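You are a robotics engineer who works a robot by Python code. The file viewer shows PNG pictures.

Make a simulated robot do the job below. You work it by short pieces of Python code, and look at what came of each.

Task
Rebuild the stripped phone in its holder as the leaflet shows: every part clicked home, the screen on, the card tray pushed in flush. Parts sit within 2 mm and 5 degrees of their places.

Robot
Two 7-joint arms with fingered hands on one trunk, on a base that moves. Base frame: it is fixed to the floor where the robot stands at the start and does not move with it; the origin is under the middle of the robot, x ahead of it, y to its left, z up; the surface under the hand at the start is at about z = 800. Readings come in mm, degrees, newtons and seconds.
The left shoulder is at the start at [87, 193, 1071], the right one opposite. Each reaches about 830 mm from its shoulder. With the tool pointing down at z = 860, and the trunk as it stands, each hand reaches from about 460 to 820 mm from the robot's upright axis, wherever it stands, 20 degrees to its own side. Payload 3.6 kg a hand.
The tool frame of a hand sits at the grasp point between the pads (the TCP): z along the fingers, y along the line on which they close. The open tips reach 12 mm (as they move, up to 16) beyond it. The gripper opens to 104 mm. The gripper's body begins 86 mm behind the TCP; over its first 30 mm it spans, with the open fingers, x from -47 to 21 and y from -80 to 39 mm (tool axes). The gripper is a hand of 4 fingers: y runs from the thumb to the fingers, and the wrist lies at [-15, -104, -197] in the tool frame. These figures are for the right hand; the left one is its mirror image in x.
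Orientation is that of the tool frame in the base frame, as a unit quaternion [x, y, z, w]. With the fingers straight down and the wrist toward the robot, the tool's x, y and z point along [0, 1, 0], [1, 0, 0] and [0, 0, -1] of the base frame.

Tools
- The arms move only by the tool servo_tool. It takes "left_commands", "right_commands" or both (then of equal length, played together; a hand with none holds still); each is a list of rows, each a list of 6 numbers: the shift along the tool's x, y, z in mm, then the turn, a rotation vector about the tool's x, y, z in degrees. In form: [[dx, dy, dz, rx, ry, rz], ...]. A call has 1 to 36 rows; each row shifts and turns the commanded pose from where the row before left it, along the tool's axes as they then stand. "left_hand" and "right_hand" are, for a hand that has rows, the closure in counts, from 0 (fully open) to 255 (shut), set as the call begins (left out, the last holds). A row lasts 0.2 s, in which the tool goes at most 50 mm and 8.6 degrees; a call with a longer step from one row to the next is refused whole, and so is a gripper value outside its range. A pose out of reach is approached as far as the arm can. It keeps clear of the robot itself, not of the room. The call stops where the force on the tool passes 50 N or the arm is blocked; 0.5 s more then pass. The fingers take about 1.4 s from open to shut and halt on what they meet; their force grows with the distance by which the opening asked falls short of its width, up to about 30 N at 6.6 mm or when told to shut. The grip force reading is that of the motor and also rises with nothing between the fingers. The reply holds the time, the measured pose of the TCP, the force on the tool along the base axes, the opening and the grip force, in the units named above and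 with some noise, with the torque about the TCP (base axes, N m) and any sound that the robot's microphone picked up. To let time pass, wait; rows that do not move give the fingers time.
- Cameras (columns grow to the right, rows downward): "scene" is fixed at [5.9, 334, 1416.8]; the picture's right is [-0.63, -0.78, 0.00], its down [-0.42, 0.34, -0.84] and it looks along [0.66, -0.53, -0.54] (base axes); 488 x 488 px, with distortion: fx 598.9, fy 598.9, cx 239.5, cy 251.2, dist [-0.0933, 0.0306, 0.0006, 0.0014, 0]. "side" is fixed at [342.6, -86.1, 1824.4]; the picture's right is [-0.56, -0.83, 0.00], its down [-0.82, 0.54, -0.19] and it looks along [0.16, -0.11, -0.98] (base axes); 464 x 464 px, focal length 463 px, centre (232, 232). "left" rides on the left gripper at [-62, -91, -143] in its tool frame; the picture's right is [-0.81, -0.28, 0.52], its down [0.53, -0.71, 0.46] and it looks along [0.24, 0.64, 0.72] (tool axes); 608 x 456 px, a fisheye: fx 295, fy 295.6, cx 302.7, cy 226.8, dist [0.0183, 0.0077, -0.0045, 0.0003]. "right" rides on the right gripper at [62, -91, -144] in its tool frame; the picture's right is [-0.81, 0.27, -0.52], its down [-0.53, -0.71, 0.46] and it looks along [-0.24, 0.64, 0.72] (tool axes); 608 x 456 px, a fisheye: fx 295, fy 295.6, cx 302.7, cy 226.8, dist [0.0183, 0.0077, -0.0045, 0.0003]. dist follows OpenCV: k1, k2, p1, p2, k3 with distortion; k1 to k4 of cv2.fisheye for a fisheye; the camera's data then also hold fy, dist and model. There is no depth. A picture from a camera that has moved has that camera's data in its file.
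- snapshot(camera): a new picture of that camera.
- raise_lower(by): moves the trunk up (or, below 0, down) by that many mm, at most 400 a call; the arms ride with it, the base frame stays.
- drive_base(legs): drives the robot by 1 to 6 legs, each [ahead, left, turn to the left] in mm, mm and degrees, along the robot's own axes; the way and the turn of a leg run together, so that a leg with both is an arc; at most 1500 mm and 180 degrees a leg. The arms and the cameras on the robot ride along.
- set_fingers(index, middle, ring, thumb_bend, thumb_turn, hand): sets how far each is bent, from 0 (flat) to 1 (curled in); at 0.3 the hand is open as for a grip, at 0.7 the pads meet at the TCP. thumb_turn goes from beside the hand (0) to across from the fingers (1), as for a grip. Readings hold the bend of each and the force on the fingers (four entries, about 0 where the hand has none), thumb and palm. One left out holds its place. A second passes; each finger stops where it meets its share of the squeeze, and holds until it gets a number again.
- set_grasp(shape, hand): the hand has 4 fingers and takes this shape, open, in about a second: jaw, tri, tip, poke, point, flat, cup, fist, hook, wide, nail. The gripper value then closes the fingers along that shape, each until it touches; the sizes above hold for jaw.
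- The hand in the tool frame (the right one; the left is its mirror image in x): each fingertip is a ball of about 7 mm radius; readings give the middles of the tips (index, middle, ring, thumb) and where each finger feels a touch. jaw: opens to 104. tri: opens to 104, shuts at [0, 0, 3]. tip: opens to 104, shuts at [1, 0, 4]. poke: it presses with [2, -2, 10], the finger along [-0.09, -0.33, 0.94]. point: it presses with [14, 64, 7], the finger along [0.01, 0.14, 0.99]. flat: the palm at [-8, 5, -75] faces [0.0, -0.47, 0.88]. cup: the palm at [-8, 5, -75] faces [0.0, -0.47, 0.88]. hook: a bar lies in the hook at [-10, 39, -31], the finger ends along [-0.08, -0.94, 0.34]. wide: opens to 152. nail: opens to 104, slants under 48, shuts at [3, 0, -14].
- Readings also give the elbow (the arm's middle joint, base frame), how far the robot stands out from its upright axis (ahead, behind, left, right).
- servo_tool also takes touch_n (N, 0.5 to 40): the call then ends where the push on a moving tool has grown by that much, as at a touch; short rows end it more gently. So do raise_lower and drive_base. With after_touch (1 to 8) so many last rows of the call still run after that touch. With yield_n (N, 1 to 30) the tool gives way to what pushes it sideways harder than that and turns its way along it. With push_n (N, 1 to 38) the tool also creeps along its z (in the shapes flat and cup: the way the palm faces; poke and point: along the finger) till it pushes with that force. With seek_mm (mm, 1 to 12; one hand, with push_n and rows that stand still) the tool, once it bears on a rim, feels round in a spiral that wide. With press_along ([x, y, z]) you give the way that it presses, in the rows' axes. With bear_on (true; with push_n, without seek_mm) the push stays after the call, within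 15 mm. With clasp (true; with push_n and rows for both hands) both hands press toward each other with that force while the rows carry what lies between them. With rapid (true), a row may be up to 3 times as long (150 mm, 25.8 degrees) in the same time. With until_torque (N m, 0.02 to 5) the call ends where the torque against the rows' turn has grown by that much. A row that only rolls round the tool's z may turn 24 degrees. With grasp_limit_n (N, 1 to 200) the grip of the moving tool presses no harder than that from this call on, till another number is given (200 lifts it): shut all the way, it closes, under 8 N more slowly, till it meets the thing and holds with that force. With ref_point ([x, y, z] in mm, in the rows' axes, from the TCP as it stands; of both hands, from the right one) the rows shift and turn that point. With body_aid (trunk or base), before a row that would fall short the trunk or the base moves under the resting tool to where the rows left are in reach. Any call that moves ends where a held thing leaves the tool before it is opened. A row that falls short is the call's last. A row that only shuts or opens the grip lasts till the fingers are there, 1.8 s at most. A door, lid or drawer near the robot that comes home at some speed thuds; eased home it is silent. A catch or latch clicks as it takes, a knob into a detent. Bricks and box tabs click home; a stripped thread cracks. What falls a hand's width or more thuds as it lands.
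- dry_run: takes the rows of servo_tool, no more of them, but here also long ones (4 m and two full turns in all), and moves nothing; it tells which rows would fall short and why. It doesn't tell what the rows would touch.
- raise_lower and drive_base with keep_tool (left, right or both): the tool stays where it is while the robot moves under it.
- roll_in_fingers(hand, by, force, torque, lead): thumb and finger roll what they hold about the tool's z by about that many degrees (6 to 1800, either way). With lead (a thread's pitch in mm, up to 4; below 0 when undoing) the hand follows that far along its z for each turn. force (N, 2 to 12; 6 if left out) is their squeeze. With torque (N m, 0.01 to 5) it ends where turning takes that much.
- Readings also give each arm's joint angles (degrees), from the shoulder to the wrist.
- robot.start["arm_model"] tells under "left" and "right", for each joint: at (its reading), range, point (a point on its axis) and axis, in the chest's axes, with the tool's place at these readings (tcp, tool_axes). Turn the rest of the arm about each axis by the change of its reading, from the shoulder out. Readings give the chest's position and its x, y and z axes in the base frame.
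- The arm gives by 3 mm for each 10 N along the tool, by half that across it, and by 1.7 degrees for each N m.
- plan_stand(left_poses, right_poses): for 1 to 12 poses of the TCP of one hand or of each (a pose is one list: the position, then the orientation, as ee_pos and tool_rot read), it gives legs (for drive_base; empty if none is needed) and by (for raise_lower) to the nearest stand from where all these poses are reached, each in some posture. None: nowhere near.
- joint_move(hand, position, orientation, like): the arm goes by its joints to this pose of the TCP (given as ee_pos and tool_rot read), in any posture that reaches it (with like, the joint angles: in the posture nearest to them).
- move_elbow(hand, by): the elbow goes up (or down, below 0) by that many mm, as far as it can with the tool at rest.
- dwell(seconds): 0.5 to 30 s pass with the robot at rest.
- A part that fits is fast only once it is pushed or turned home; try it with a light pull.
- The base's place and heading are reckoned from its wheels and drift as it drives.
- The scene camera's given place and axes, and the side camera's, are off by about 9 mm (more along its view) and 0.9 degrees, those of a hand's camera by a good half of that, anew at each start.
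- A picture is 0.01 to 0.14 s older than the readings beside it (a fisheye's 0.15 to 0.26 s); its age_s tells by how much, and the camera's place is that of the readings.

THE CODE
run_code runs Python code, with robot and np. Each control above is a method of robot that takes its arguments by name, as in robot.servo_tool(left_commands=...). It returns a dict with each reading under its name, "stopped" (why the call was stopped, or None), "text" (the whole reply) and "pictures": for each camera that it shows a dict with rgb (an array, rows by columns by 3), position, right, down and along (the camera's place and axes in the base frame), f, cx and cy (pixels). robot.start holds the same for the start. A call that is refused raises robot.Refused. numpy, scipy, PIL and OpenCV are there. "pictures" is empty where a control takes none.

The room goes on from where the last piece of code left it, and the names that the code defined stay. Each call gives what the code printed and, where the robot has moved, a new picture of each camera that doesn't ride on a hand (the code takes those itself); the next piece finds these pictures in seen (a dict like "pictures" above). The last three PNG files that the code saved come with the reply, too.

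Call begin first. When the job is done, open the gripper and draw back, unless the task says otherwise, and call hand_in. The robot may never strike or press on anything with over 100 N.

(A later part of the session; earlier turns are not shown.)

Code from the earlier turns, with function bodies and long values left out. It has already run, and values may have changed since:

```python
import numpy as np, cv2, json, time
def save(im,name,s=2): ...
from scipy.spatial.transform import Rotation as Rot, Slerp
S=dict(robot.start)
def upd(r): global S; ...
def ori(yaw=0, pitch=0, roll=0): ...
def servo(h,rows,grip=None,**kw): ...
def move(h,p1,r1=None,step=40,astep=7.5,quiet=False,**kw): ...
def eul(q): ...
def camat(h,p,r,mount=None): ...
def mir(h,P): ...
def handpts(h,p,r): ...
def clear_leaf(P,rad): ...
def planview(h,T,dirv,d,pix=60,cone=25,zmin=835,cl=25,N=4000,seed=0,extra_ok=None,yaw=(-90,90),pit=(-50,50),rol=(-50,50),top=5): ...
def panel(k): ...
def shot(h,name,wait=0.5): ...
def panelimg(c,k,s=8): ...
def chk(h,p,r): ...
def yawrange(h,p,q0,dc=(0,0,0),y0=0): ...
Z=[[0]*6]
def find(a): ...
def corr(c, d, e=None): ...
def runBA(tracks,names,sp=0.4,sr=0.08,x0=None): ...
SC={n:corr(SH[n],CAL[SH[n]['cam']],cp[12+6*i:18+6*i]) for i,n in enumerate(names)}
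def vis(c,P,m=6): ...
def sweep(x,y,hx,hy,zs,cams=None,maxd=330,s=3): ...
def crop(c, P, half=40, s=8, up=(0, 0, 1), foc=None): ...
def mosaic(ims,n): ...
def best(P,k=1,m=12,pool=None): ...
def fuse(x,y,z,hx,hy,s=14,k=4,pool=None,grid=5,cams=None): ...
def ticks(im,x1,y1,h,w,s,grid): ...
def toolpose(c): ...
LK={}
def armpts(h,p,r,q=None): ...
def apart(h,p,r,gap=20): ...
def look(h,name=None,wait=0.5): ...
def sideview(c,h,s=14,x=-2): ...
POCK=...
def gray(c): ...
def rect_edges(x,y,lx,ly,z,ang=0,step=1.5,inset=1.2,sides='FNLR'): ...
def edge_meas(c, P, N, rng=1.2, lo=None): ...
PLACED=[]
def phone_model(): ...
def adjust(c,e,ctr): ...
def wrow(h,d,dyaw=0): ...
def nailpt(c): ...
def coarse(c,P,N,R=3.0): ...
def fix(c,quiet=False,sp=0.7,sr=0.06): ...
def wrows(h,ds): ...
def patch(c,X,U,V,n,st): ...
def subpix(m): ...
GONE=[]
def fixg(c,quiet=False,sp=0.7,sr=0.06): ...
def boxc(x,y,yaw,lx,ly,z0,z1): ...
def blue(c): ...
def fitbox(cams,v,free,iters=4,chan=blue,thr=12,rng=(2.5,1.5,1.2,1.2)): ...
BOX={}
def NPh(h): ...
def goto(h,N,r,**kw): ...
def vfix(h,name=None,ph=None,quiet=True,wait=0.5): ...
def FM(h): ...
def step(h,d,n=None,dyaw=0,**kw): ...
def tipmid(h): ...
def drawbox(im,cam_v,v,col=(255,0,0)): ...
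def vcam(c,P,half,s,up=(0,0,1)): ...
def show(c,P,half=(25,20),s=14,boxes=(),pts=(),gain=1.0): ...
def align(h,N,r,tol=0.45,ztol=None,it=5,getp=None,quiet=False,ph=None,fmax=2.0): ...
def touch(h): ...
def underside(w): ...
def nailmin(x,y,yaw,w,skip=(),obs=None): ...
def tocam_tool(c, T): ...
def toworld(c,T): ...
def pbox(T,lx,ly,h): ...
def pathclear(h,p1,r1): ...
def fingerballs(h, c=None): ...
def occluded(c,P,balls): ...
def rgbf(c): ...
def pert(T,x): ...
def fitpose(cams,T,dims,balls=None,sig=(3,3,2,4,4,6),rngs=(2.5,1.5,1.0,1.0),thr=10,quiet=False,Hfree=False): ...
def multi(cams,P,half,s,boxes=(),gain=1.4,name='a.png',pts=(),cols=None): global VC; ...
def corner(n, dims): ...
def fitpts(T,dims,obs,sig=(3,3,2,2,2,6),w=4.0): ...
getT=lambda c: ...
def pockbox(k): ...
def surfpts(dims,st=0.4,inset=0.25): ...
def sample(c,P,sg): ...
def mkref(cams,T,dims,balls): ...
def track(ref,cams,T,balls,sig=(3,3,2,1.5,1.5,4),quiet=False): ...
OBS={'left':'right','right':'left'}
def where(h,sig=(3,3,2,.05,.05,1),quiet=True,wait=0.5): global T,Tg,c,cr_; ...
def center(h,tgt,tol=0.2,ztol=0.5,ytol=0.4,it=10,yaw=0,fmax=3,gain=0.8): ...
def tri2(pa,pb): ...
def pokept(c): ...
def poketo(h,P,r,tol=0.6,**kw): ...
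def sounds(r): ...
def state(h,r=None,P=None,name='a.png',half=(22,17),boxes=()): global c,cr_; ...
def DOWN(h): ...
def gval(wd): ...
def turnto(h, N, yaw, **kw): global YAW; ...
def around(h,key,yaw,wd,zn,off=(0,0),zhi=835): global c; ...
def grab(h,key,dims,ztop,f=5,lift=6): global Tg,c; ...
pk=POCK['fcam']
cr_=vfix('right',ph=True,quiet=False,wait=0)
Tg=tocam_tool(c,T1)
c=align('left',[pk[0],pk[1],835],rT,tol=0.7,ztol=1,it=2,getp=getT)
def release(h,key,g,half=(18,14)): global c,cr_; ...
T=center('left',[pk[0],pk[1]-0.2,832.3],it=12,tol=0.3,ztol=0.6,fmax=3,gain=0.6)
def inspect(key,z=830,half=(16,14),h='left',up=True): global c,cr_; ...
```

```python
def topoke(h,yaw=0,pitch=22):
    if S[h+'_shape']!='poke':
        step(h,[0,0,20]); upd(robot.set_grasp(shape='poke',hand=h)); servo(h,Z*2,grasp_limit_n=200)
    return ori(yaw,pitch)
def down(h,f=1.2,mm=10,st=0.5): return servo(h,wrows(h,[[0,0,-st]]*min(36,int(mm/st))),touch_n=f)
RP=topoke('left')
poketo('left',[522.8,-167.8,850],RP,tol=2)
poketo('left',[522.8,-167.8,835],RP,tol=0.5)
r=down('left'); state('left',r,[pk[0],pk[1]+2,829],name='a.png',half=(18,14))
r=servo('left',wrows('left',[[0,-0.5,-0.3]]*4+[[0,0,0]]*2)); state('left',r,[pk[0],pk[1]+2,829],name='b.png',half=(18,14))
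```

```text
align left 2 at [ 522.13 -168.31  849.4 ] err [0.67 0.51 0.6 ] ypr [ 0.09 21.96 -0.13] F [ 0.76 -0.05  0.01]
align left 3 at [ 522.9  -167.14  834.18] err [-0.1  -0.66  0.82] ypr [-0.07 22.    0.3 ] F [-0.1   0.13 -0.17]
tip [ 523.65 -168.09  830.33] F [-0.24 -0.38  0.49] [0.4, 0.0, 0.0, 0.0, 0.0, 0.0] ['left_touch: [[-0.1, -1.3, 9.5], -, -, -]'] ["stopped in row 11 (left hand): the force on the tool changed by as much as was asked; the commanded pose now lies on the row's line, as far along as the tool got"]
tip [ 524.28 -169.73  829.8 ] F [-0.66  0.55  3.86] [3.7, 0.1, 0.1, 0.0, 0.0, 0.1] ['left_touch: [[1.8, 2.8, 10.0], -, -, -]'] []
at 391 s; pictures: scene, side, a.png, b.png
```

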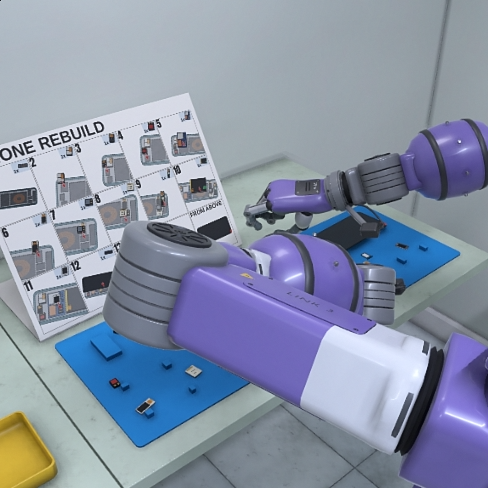

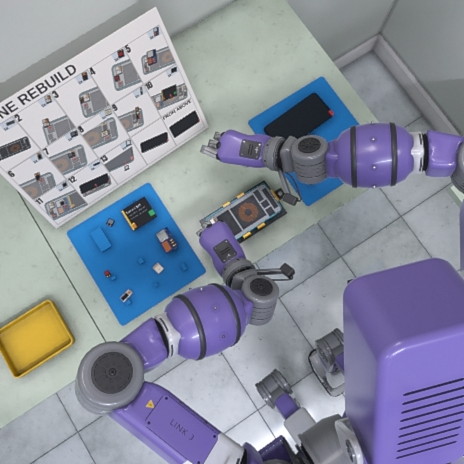

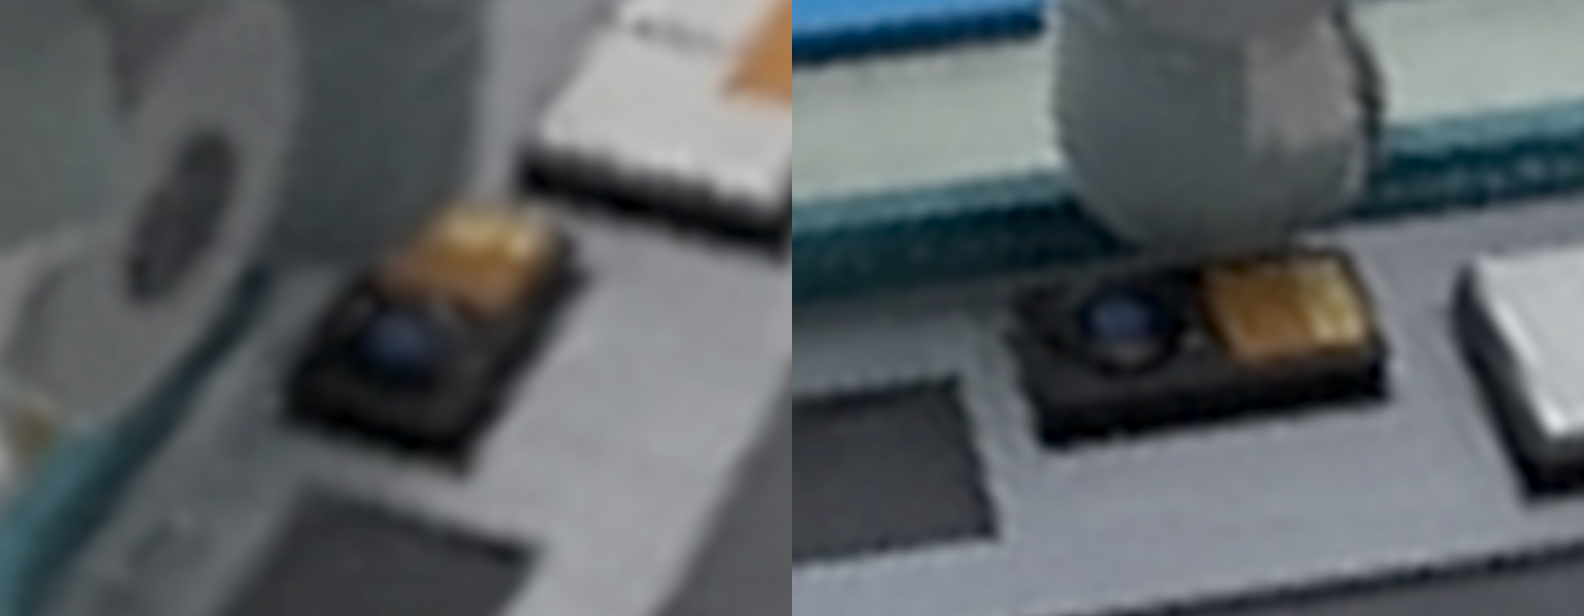

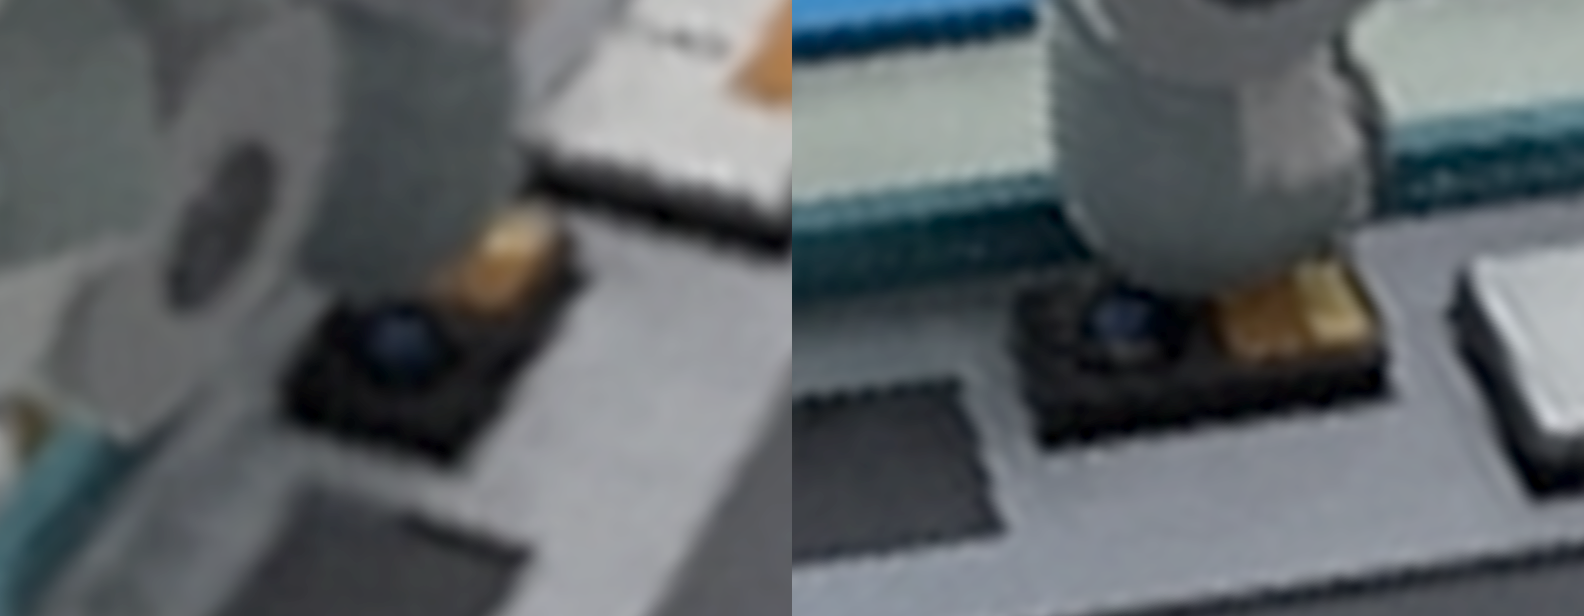

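```python
def heard(r): return [l for l in r['text'].split('\n') if l.startswith('heard')]
def press(h,x,y,ztop,RP,forces=(4,7,10),half=(18,14)):
    poketo(h,[x,y,ztop+5],RP,tol=0.7)
    r=down(h,1.5); state(h,r,[x,y,829],half=half); ok=heard(r)
    for f in forces:
        if ok: break
        r=servo(h,Z*5,push_n=f,press_along=DOWN(h)); state(h,r,[x,y,829],half=half); ok=heard(r)
    step(h,[0,0,8]); return ok
step('left',[0,0,6])
print(press('left',pk[0],pk[1],830,RP))
inspect('fcam')
```

```text
align left 2 at [ 522.91 -174.76  835.51] err [-0.31  0.46 -0.51] ypr [-0.23 21.94 -0.05] F [ 0.38 -0.05 -0.17]
tip [ 520.59 -174.08  829.87] F [ 0.77 -0.1   0.98] [1.8, 0.0, 0.0, 0.1, 0.0, 0.1] ['left_touch: [[-5.5, 0.5, 9.7], -, -, -]'] ['heard: snap', "stopped in row 15 (left hand): the force on the tool changed by as much as was asked; the commanded pose now lies on the row's line, as far along as the tool got"]
['heard: snap']
[ 494.74 -185.91  987.52]
at 402 s; pictures: scene, side, b.png, a.png
```

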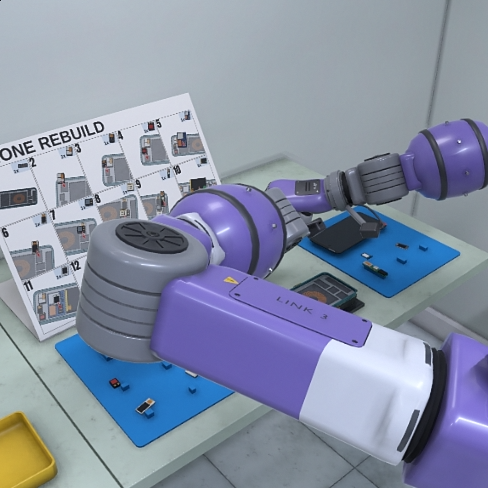

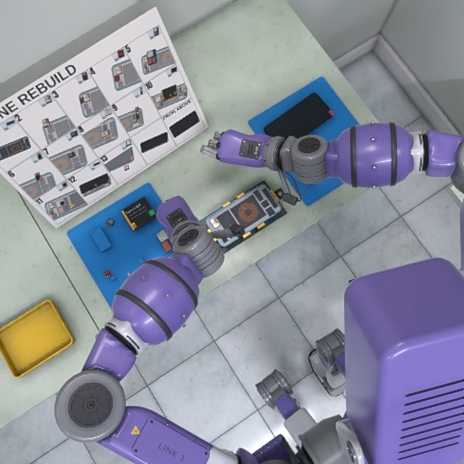

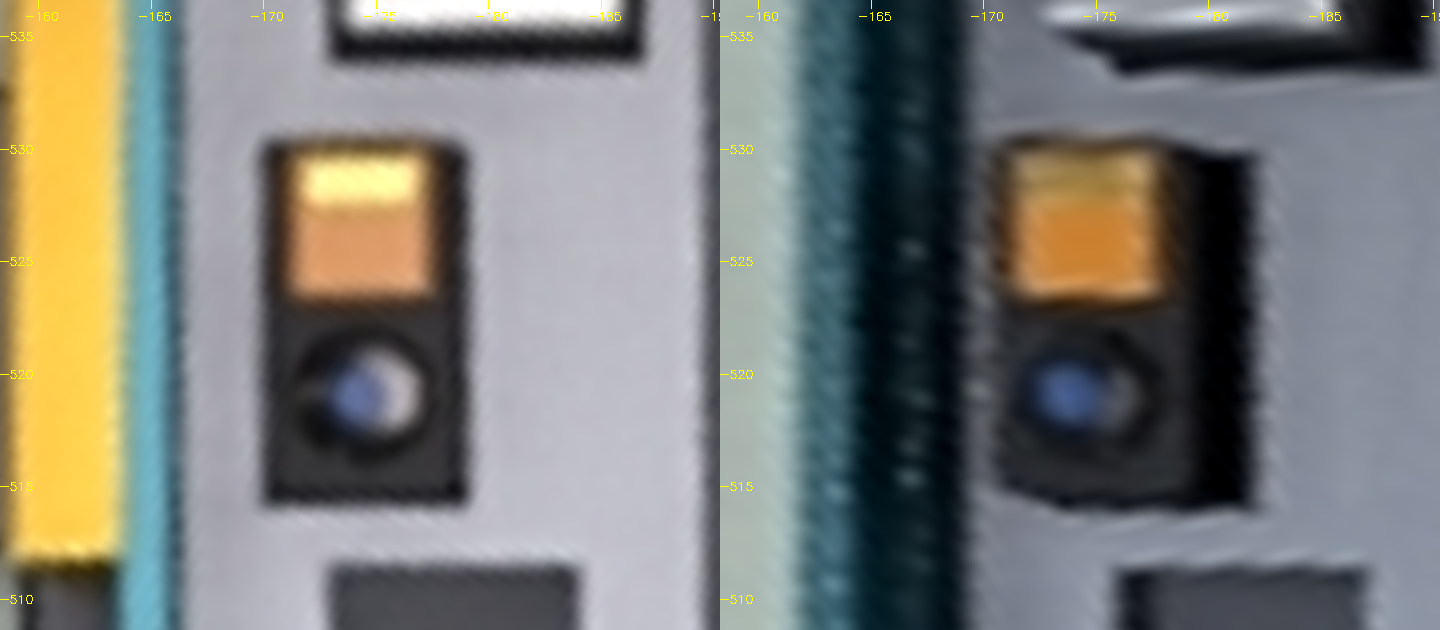

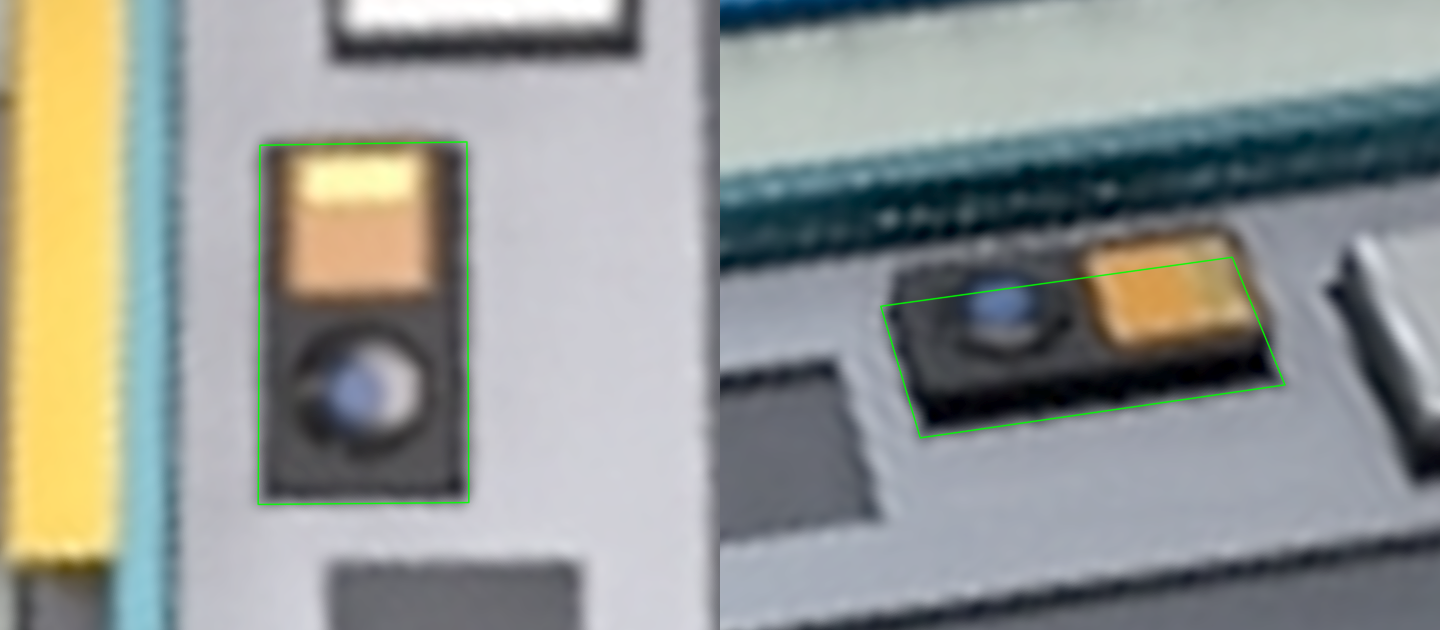

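```python
PLACED.append('fcam')
move('left',[575,0,880],ori(20),quiet=True)
move('left',[600,110,860],ori(30),quiet=True)
c=vfix('left',quiet=False); LK['ear_top']=c; print(c['position'])
w,m,n=fitbox([c,SC['Ls2'],SC['Ls6']],(582.7,77.7,179.5,14.8,10.8,803.8,807),[0,1,2]); print(w,m); BOX['ear']=w
save(fuse(582,78,807.2,16,16,20,cams=[c]),'b.png',1)
GONE.append(np.array([w[0],w[1],13]))
around('left','ear',w[2]-90,18,804.9)
```

```text
fixg left [-0.12 -0.08 -0.42 -0.05  0.02  0.07] n 63 med px 0.12
[ 559.06   16.81 1002.74]
[582.99  78.12 179.66  14.8   10.8  803.8  807.  ] 0.4766304947538436
nailmin {}
left t 410.7 p [578.6  75.4 826.3] ypr [89.9  0.3  0.1] F [0.5, -0.5, -0.5] w 18.2 g 0.1 stop None ["left joints allow a turn about the tool's z of: [230.0, -80.0]"]
align left 2 at [584.31  77.85 813.24] err [-1.32  0.27 -0.34] ypr [89.49  0.35  0.21] F [ 0.1   0.13 -0.3 ]
align left 4 at [582.61  78.47 805.  ] err [ 0.38 -0.35 -0.1 ] ypr [89.46  0.32  0.14] F [0.13 0.   0.16]
[[-2.9, 16.0, -13.4], [9.4, -3.6, -46.4], [25.0, -6.8, -55.1], [-2.1, -17.0, -14.0]] [0.0, 0.0, 0.1, 0.0, 0.0, 0.0] [128.4, 35.0, -112.3, 83.2, 71.0, -98.7, 138.0]
at 420 s; pictures: scene, side, b.png, a.png
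```

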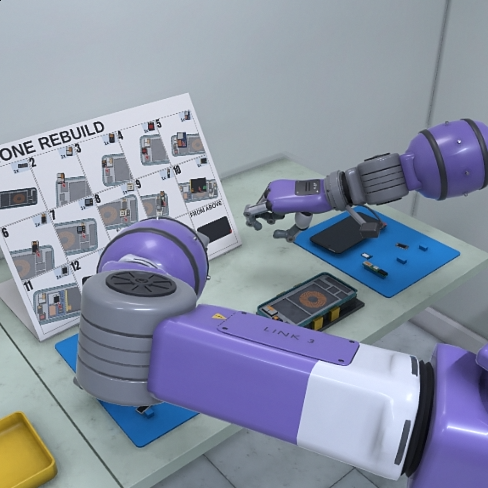

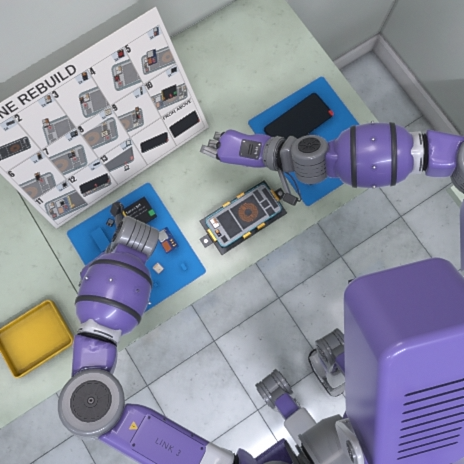

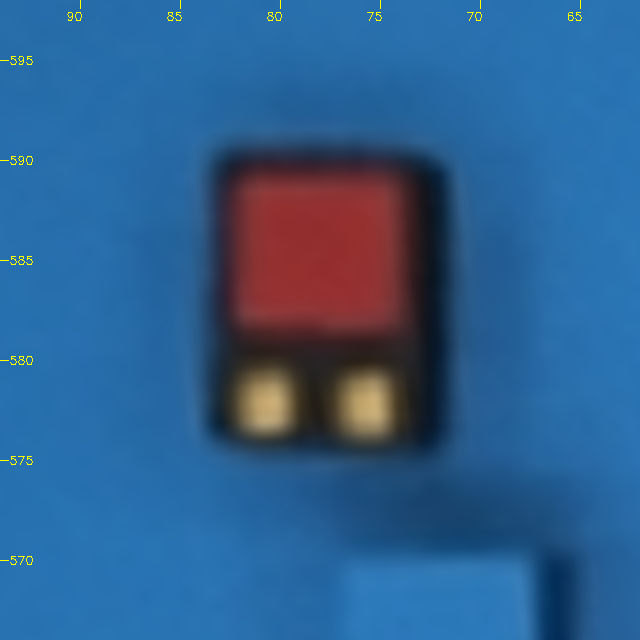

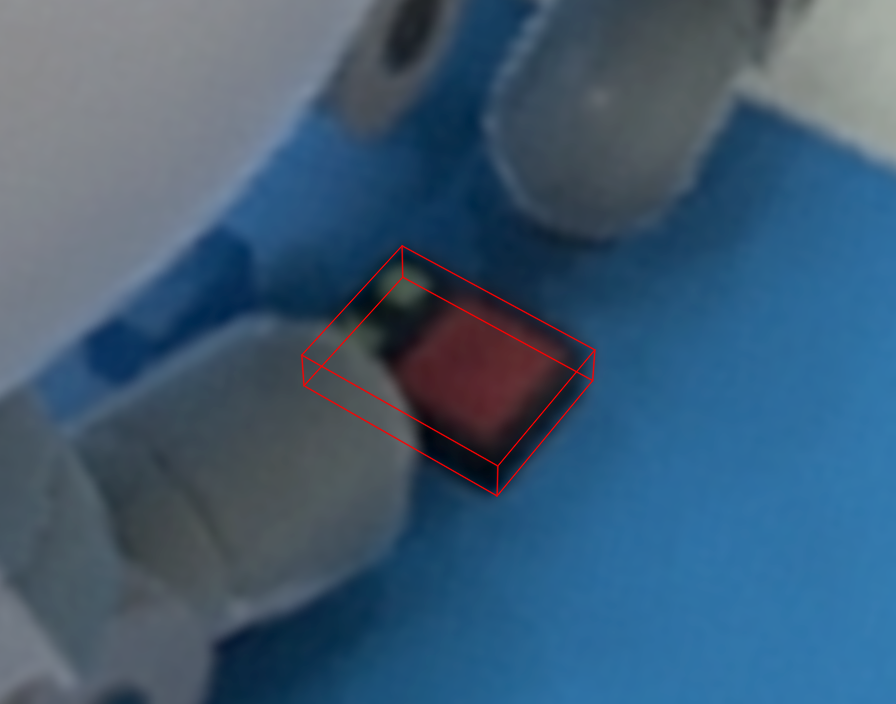

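```python
b=BOX['ear']
c=align('left',[b[0],b[1],804.45],ori(b[2]-90),tol=0.9,ztol=0.3)
dims=(14.8,10.8,3.5)
grab('left','ear',dims,806.9)
```

```text
align left 3 at [582.85  78.12 804.38] err [0.14 0.   0.07] ypr [89.42 -0.01 -0.17] F [-0.46  0.34 -0.01]
left t 425.5 p [582.1  78.7 797.6] ypr [89.4  0.  -0.2] F [0.6, -0.6, 0.4] w 6.0 g 5.3 stop None 
[[-4.4, 9.0, -13.3], [9.3, -2.7, -56.1], [24.6, -5.0, -64.6], [-3.5, -12.8, -15.0]] [4.0, 0.0, 0.0, 0.1, 4.0, 0.1] ['left_touch: [[0.3, 4.4, -7.5], -, -, [-0.3, -6.9, -8.6]]']
5.9 [3.8, 0.0, 0.0, 0.1, 3.8, 0.0] ['left_touch: [[0.4, 4.0, -8.3], -, -, [1.2, -7.6, -8.7]]'] []
at 427 s; pictures: scene, side, a.png
```

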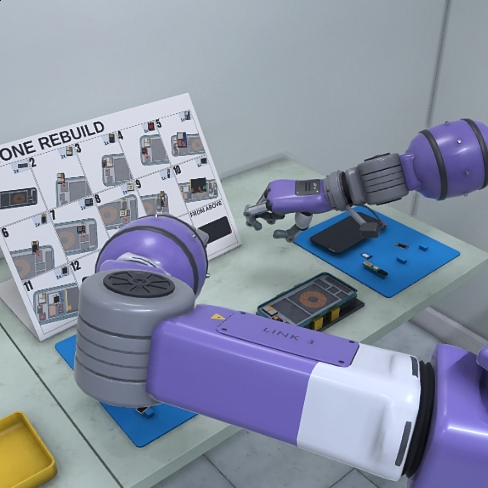

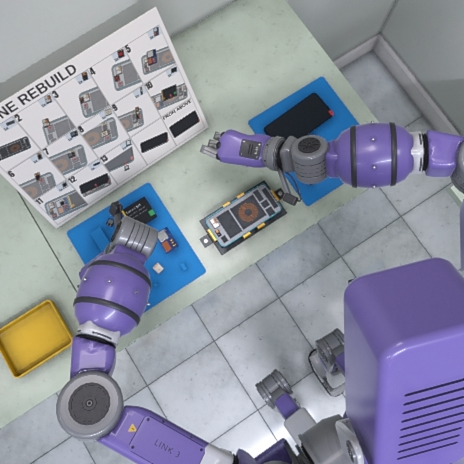

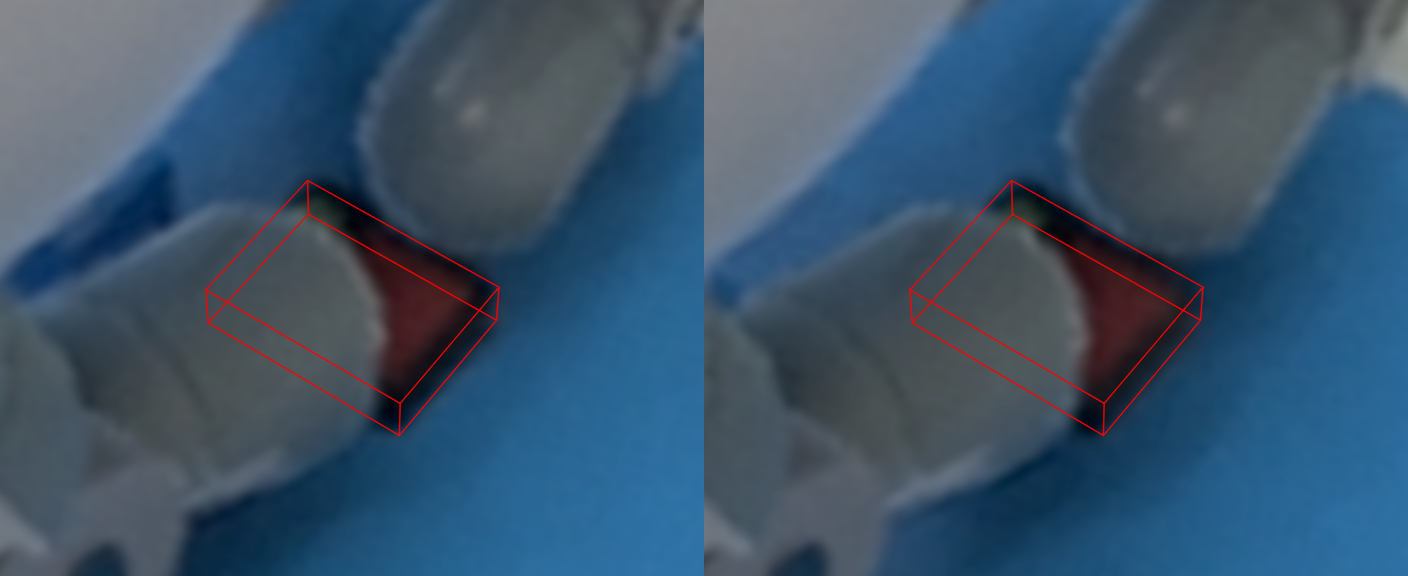

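```python
del BOX['ear']
step('left',[0,0,55],n=6)
goto('left',[560,10,865],ori(0),step=25,astep=6)
goto('left',[530,-70,865],ori(-90),step=25,astep=6)
pk=POCK['ear']
print(pathclear('left',[pk[0]+3,pk[1]-2,838],ori(-90)))
goto('left',[pk[0]+1,pk[1]-1.9,848],ori(-90),step=25)
c=vfix('left',quiet=False); cr_=vfix('right',ph=True,quiet=False,wait=0); T=toworld(c,Tg); print(S['left_finger forces'],S['left_width'],T[0],T[1].as_euler('ZYX',degrees=True))
multi([c,cr_],T[0]-[0,0,2],(15,12),26,[(pbox(T,*dims),(255,0,0))],name='b.png'); multi([c,cr_],T[0]-[0,0,2],(15,12),26)
```

```text
left t 432.5 p [558.8  14.4 857. ] ypr [ 0.2  0.1 -0.4] F [0.1, -0.6, 0.4] w 5.4 g 5.5 stop None ["left joints allow a turn about the tool's z of: [200.0, -130.0]"]
left t 436.2 p [533.3 -70.1 859.4] ypr [-90.5  -0.1  -0. ] F [0.3, 0.1, 0.3] w 4.5 g 4.9 stop None ["left joints allow a turn about the tool's z of: [130.0, -200.0]"]
(48, (189, 824), 'every row is in reach')
left t 437.7 p [ 507.9 -179.5  839.9] ypr [-89.7  -0.2  -0.2] F [0.6, -0.3, 0.9] w 5.6 g 5.4 stop None ["left joints allow a turn about the tool's z of: [140.0, -190.0]"]
fix left [ 0.92 -1.54  0.55 -0.   -0.04 -0.15] n 175 97 mad 0.079
fix right [ 0.39  1.2   0.23 -0.   -0.07 -0.13] n 307 111 mad 0.05
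[4.6, 0.0, 0.0, 0.0, 4.5, 0.1] 5.6 [ 506.91 -178.86  848.75] [ 0.35 -0.    0.2 ]
at 438 s; pictures: scene, side, b.png, a.png
```

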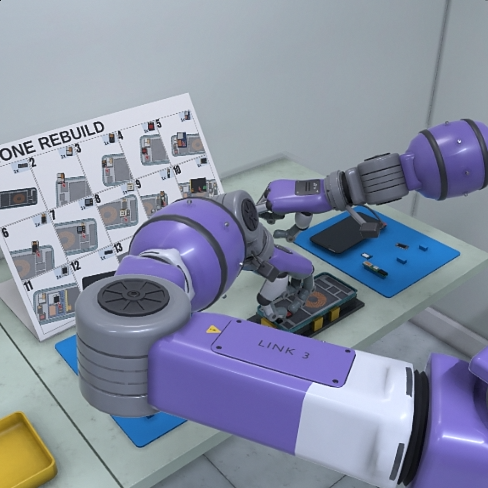

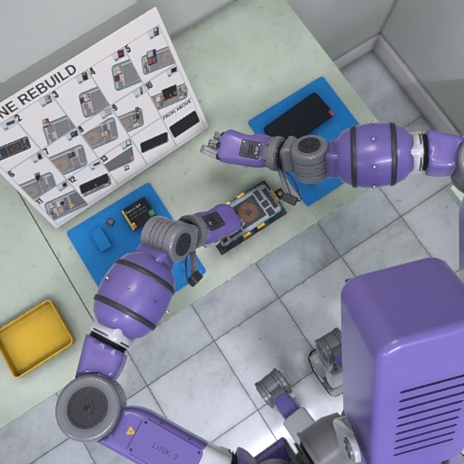

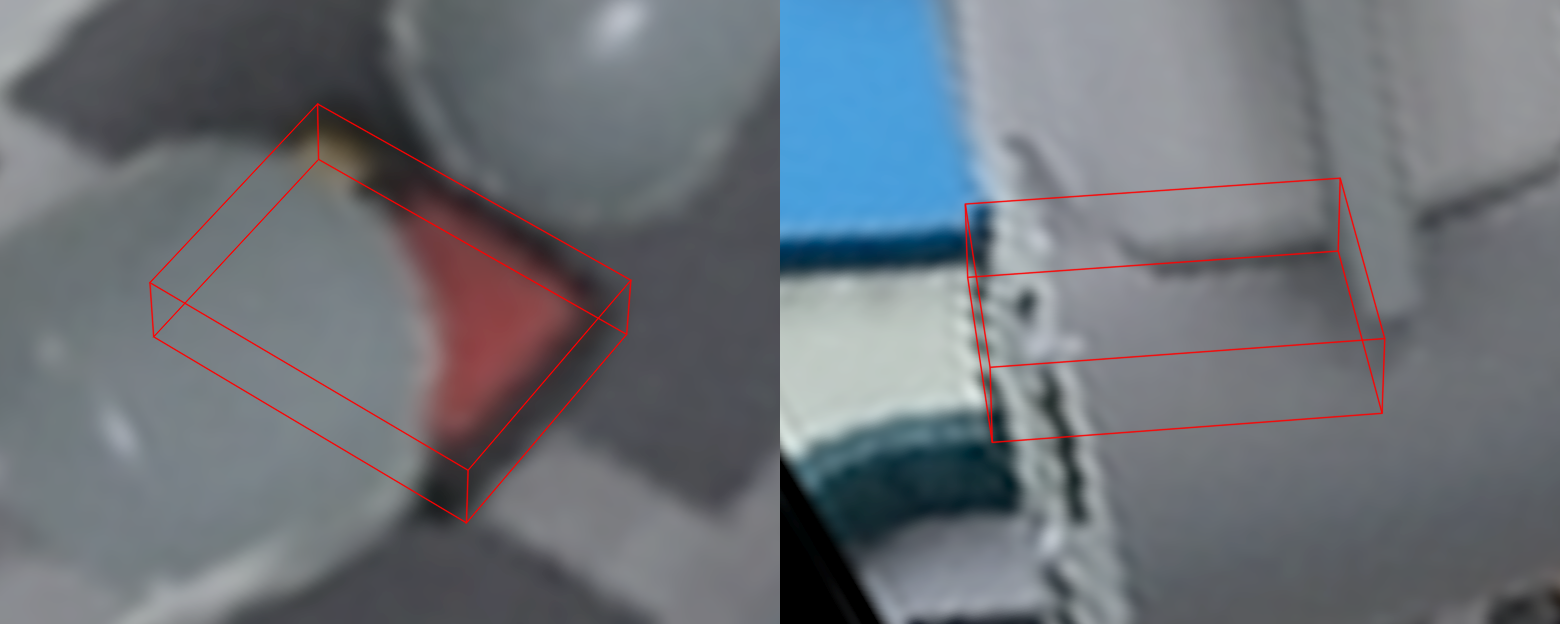

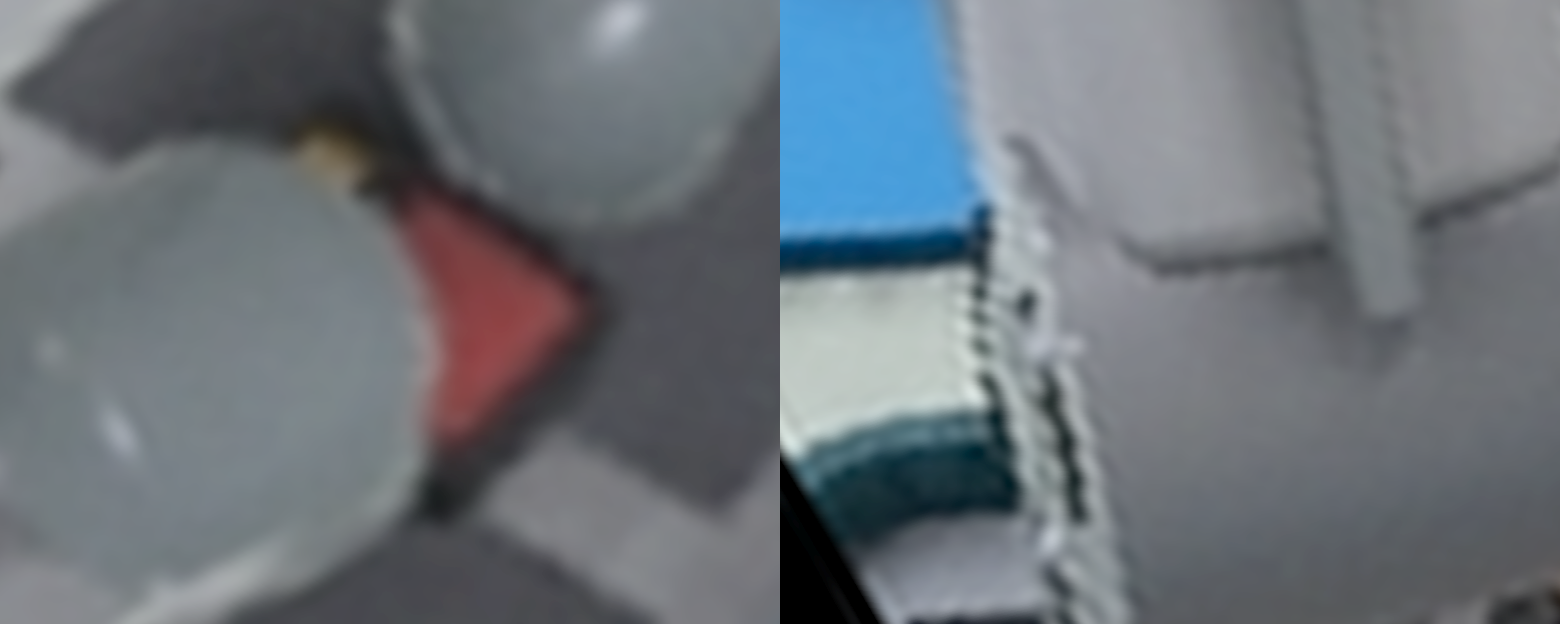

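```python
T1=fitpts(T,dims,[('NLb',(440,522)),('NLb-NRb',(540,428)),([-6.5,-4.25,.3],(592,305)),([-6.5,4.25,.3],(450,450)),([1.7,-4.25,.3],(415,185))],sig=(3,3,0.2,1,1,3),w=5)
Tg=tocam_tool(c,T1); print(Tg[0],eul(Tg[1].inv()))
REF=mkref([c],T1,dims,fingerballs('left',c))
def fix2(c,quiet=True):
    a=fixg(c,quiet); return fix(a,quiet,sp=0.3,sr=0.035)
c0=look('left'); a=fixg(c0); b_=fix(c0); d_=fix2(c0,False); print(nailpt(a),nailpt(b_),nailpt(d_))
rT=ori(-90)
c=align('left',[pk[0],pk[1],835.5],rT,tol=0.7,ztol=1,it=2,getp=getT)
r=servo('left',Z*4,grasp_limit_n=2); print(S['left_fingertips'],S['left_finger forces'],S['left_grasp_force'])
c=vfix('left'); T=track(REF,[c],toworld(c,Tg),fingerballs('left',c),sig=(3,3,.02,.05,.05,2))
multi([c],[pk[0],pk[1],830],(18,14),22,[(pbox(T,*dims),(255,0,0)),(pockbox('ear'),(0,255,0))])
```

```text
fit [ 507.02 -178.55  848.75] ypr [-3.11 -0.94  0.15] res px [ 4.  9.  2. -5. -6. -3. -8.  4.  4.]
[-2.31 -2.2  -8.55] [-86.75  -0.1   -1.11]
fixg failed 4
fix left [ 0.94 -1.5   0.64 -0.   -0.03 -0.13] n 177 95 mad 0.078
fixg failed 4
fix left [ 0.79 -1.47  0.59 -0.02 -0.04 -0.09] n 177 96 mad 0.085
[ 505.91 -178.94  845.78] [ 506.72 -180.58  846.45] [ 506.67 -180.56  846.43]
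align left 2 at [ 504.04 -177.74  835.27] err [ 0.06 -0.56  0.23] ypr [-89.84   0.04   0.25] F [-0.02 -0.42 -0.22]
[[-2.8, 9.0, -13.8], [8.2, -4.3, -53.3], [25.0, -6.0, -60.0], [-1.9, -12.8, -14.6]] [2.0, 0.0, 0.0, 0.1, 2.0, 0.1] 1.6
track [ 504.18 -177.81  835.28] ypr [-3.44 -1.39 -0.09] dx [ 0.13 -0.09 -0.    0.   -0.   -0.37] ncc [0.99]
at 446 s; pictures: scene, side, a.png
```

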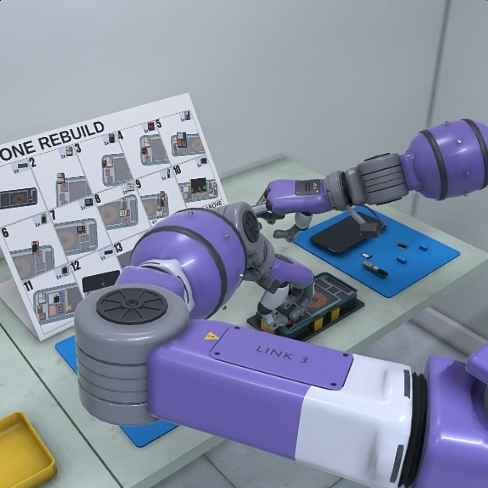

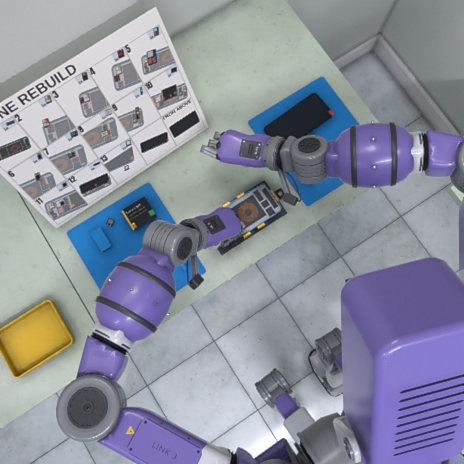

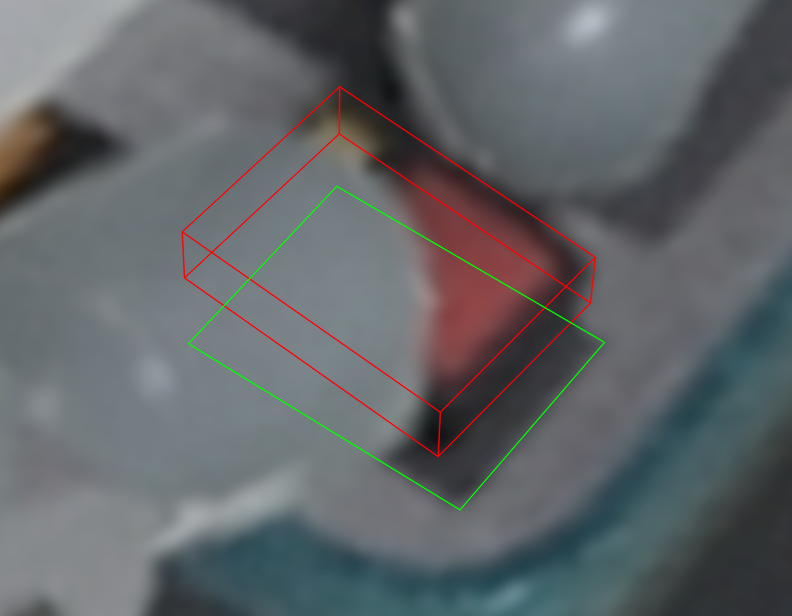

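```python
im=fuse(pk[0],pk[1],T[0][2]+0.3,13,13,28,cams=[c]); im=(255*(im/255.)**(1/1.4)).astype(np.uint8)
for v in(-7.4,-6.5,1.7,7.4):
    r_=int((13-v)*28); cv2.line(im,(0,r_),(im.shape[1],r_),(0,255,0),1)
for v in(-5.4,-4.25,4.25,5.4):
    r_=int((13-v)*28); cv2.line(im,(r_,0),(r_,im.shape[0]),(0,255,0),1)
save(im,'a.png',1)
```

```text
at 446 s; pictures: a.png
```

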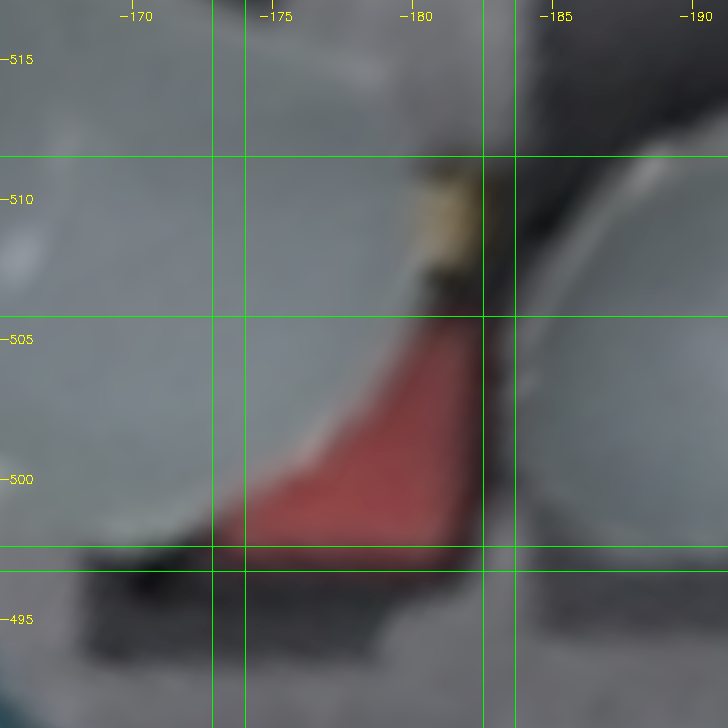

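```python
T=(T[0]+[-0.2,0.1,0],Rot.from_euler('z',-2,degrees=True)); Tg=tocam_tool(c,T); REF=mkref([c],T,dims,fingerballs('left',c))
USEOBS=False
def where(h,sig=(3,3,2,.05,.05,1),quiet=True,wait=0.5):
    global Tg,c,cr_,T
    c=vfix(h,wait=wait)
    if USEOBS: cr_=vfix(OBS[h],ph=True,wait=0); cams=[c,cr_]
    else: cams=[c]; sig=(3,3,.02,.05,.05,1)
    T=track(REF,cams,toworld(c,Tg),fingerballs(h,c),sig=sig,quiet=quiet); return T
T=center('left',[pk[0],pk[1]-0.2,834.4],it=12,tol=0.3,ztol=0.6,ytol=0.7,fmax=3,gain=0.65)
if np.abs(T[0][:2]-[pk[0],pk[1]-0.2]).max()<0.45:
    release('left','ear',gval(11)); save(show(c,[pk[0],pk[1],829],(18,14),22,[(pockbox('ear'),(0,255,0))],gain=1.4),'c.png',1)
    inspect('ear')
```

```text
0 err [ 0.12 -0.8  -0.9 ] yaw 2.02 F [-0.36 -0.14  0.1 ]
1 err [ 0.14 -0.46 -0.65] yaw 0.59 F [-0.12  0.08  0.08]
2 err [ 0.06 -0.3   0.61] yaw 0.1 F [ 0.61 -0.01  0.07]
3 err [ 0.05 -0.34  0.55] yaw 0.2 F [ 0.13 -0.12 -0.27]
4 err [ 0.05 -0.34  0.54] yaw 0.18 F [ 0.18  0.06 -0.42]
5 err [-0.71  0.24  0.44] yaw 0.19 F [-0.1   0.03  0.19]
6 err [-0.64  0.13 -0.78] yaw 0.08 F [0.2  0.17 0.05]
7 err [ 0.05 -0.34  0.46] yaw 0.08 F [-0.07  0.06 -0.21]
8 err [ 0.04 -0.39  0.43] yaw 0.14 F [-0.43 -0.04 -0.57]
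9 err [-0.06  0.84 -0.96] yaw 0.12 F [-0.02 -0.11 -0.22]
10 err [0.7  0.49 0.44] yaw 0.11 F [ 0.15  0.2  -0.05]
11 err [-0.04 -0.47 -0.65] yaw 0.11 F [-0.03 -0.36  0.15]
12 err [-0.   -0.49 -0.66] yaw 0.2 F [-0.17  0.13  0.17]
at 457 s; pictures: scene, side
```

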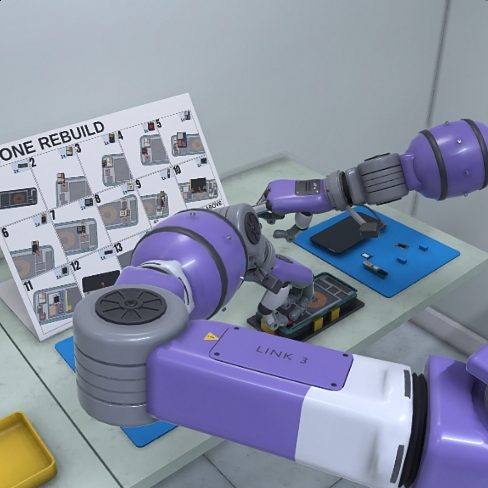

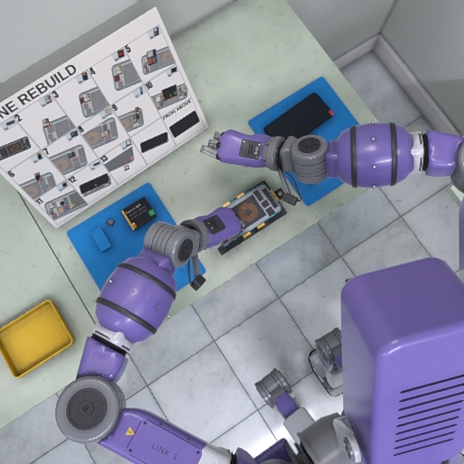

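```python
T=center('left',[pk[0],pk[1],833.9],it=8,tol=0.27,ztol=0.5,ytol=0.7,fmax=3,gain=0.65)
if np.abs(T[0][:2]-[pk[0],pk[1]]).max()<0.35:
    release('left','ear',gval(11)); save(show(c,[pk[0],pk[1],829],(18,14),22,[(pockbox('ear'),(0,255,0))],gain=1.4),'c.png',1)
    inspect('ear')
```

```text
0 err [-0.02 -0.21 -1.11] yaw 0.19 F [ 0.22  0.1  -0.2 ]
1 err [-0.76  0.22 -1.35] yaw 0.03 F [-0.05  0.3   0.2 ]
2 err [ 0.47 -0.42  0.06] yaw 0.18 F [ 0.   -0.14  0.06]
3 err [-0.4   0.08  0.07] yaw 0.15 F [ 0.13  0.17 -0.01]
4 err [-0.46  0.33  1.3 ] yaw 0.11 F [-0.18  0.15  0.07]
5 err [-0.27  0.04 -0.26] yaw 0.09 F [0.02 0.09 0.27]
11.2 [0.0, 0.0, 0.1, 0.0, 0.0, 0.0] []
[ 504.23 -180.55  831.84]
[ 477.17 -191.17  990.85]
at 469 s; pictures: scene, side, c.png, b.png, a.png
```

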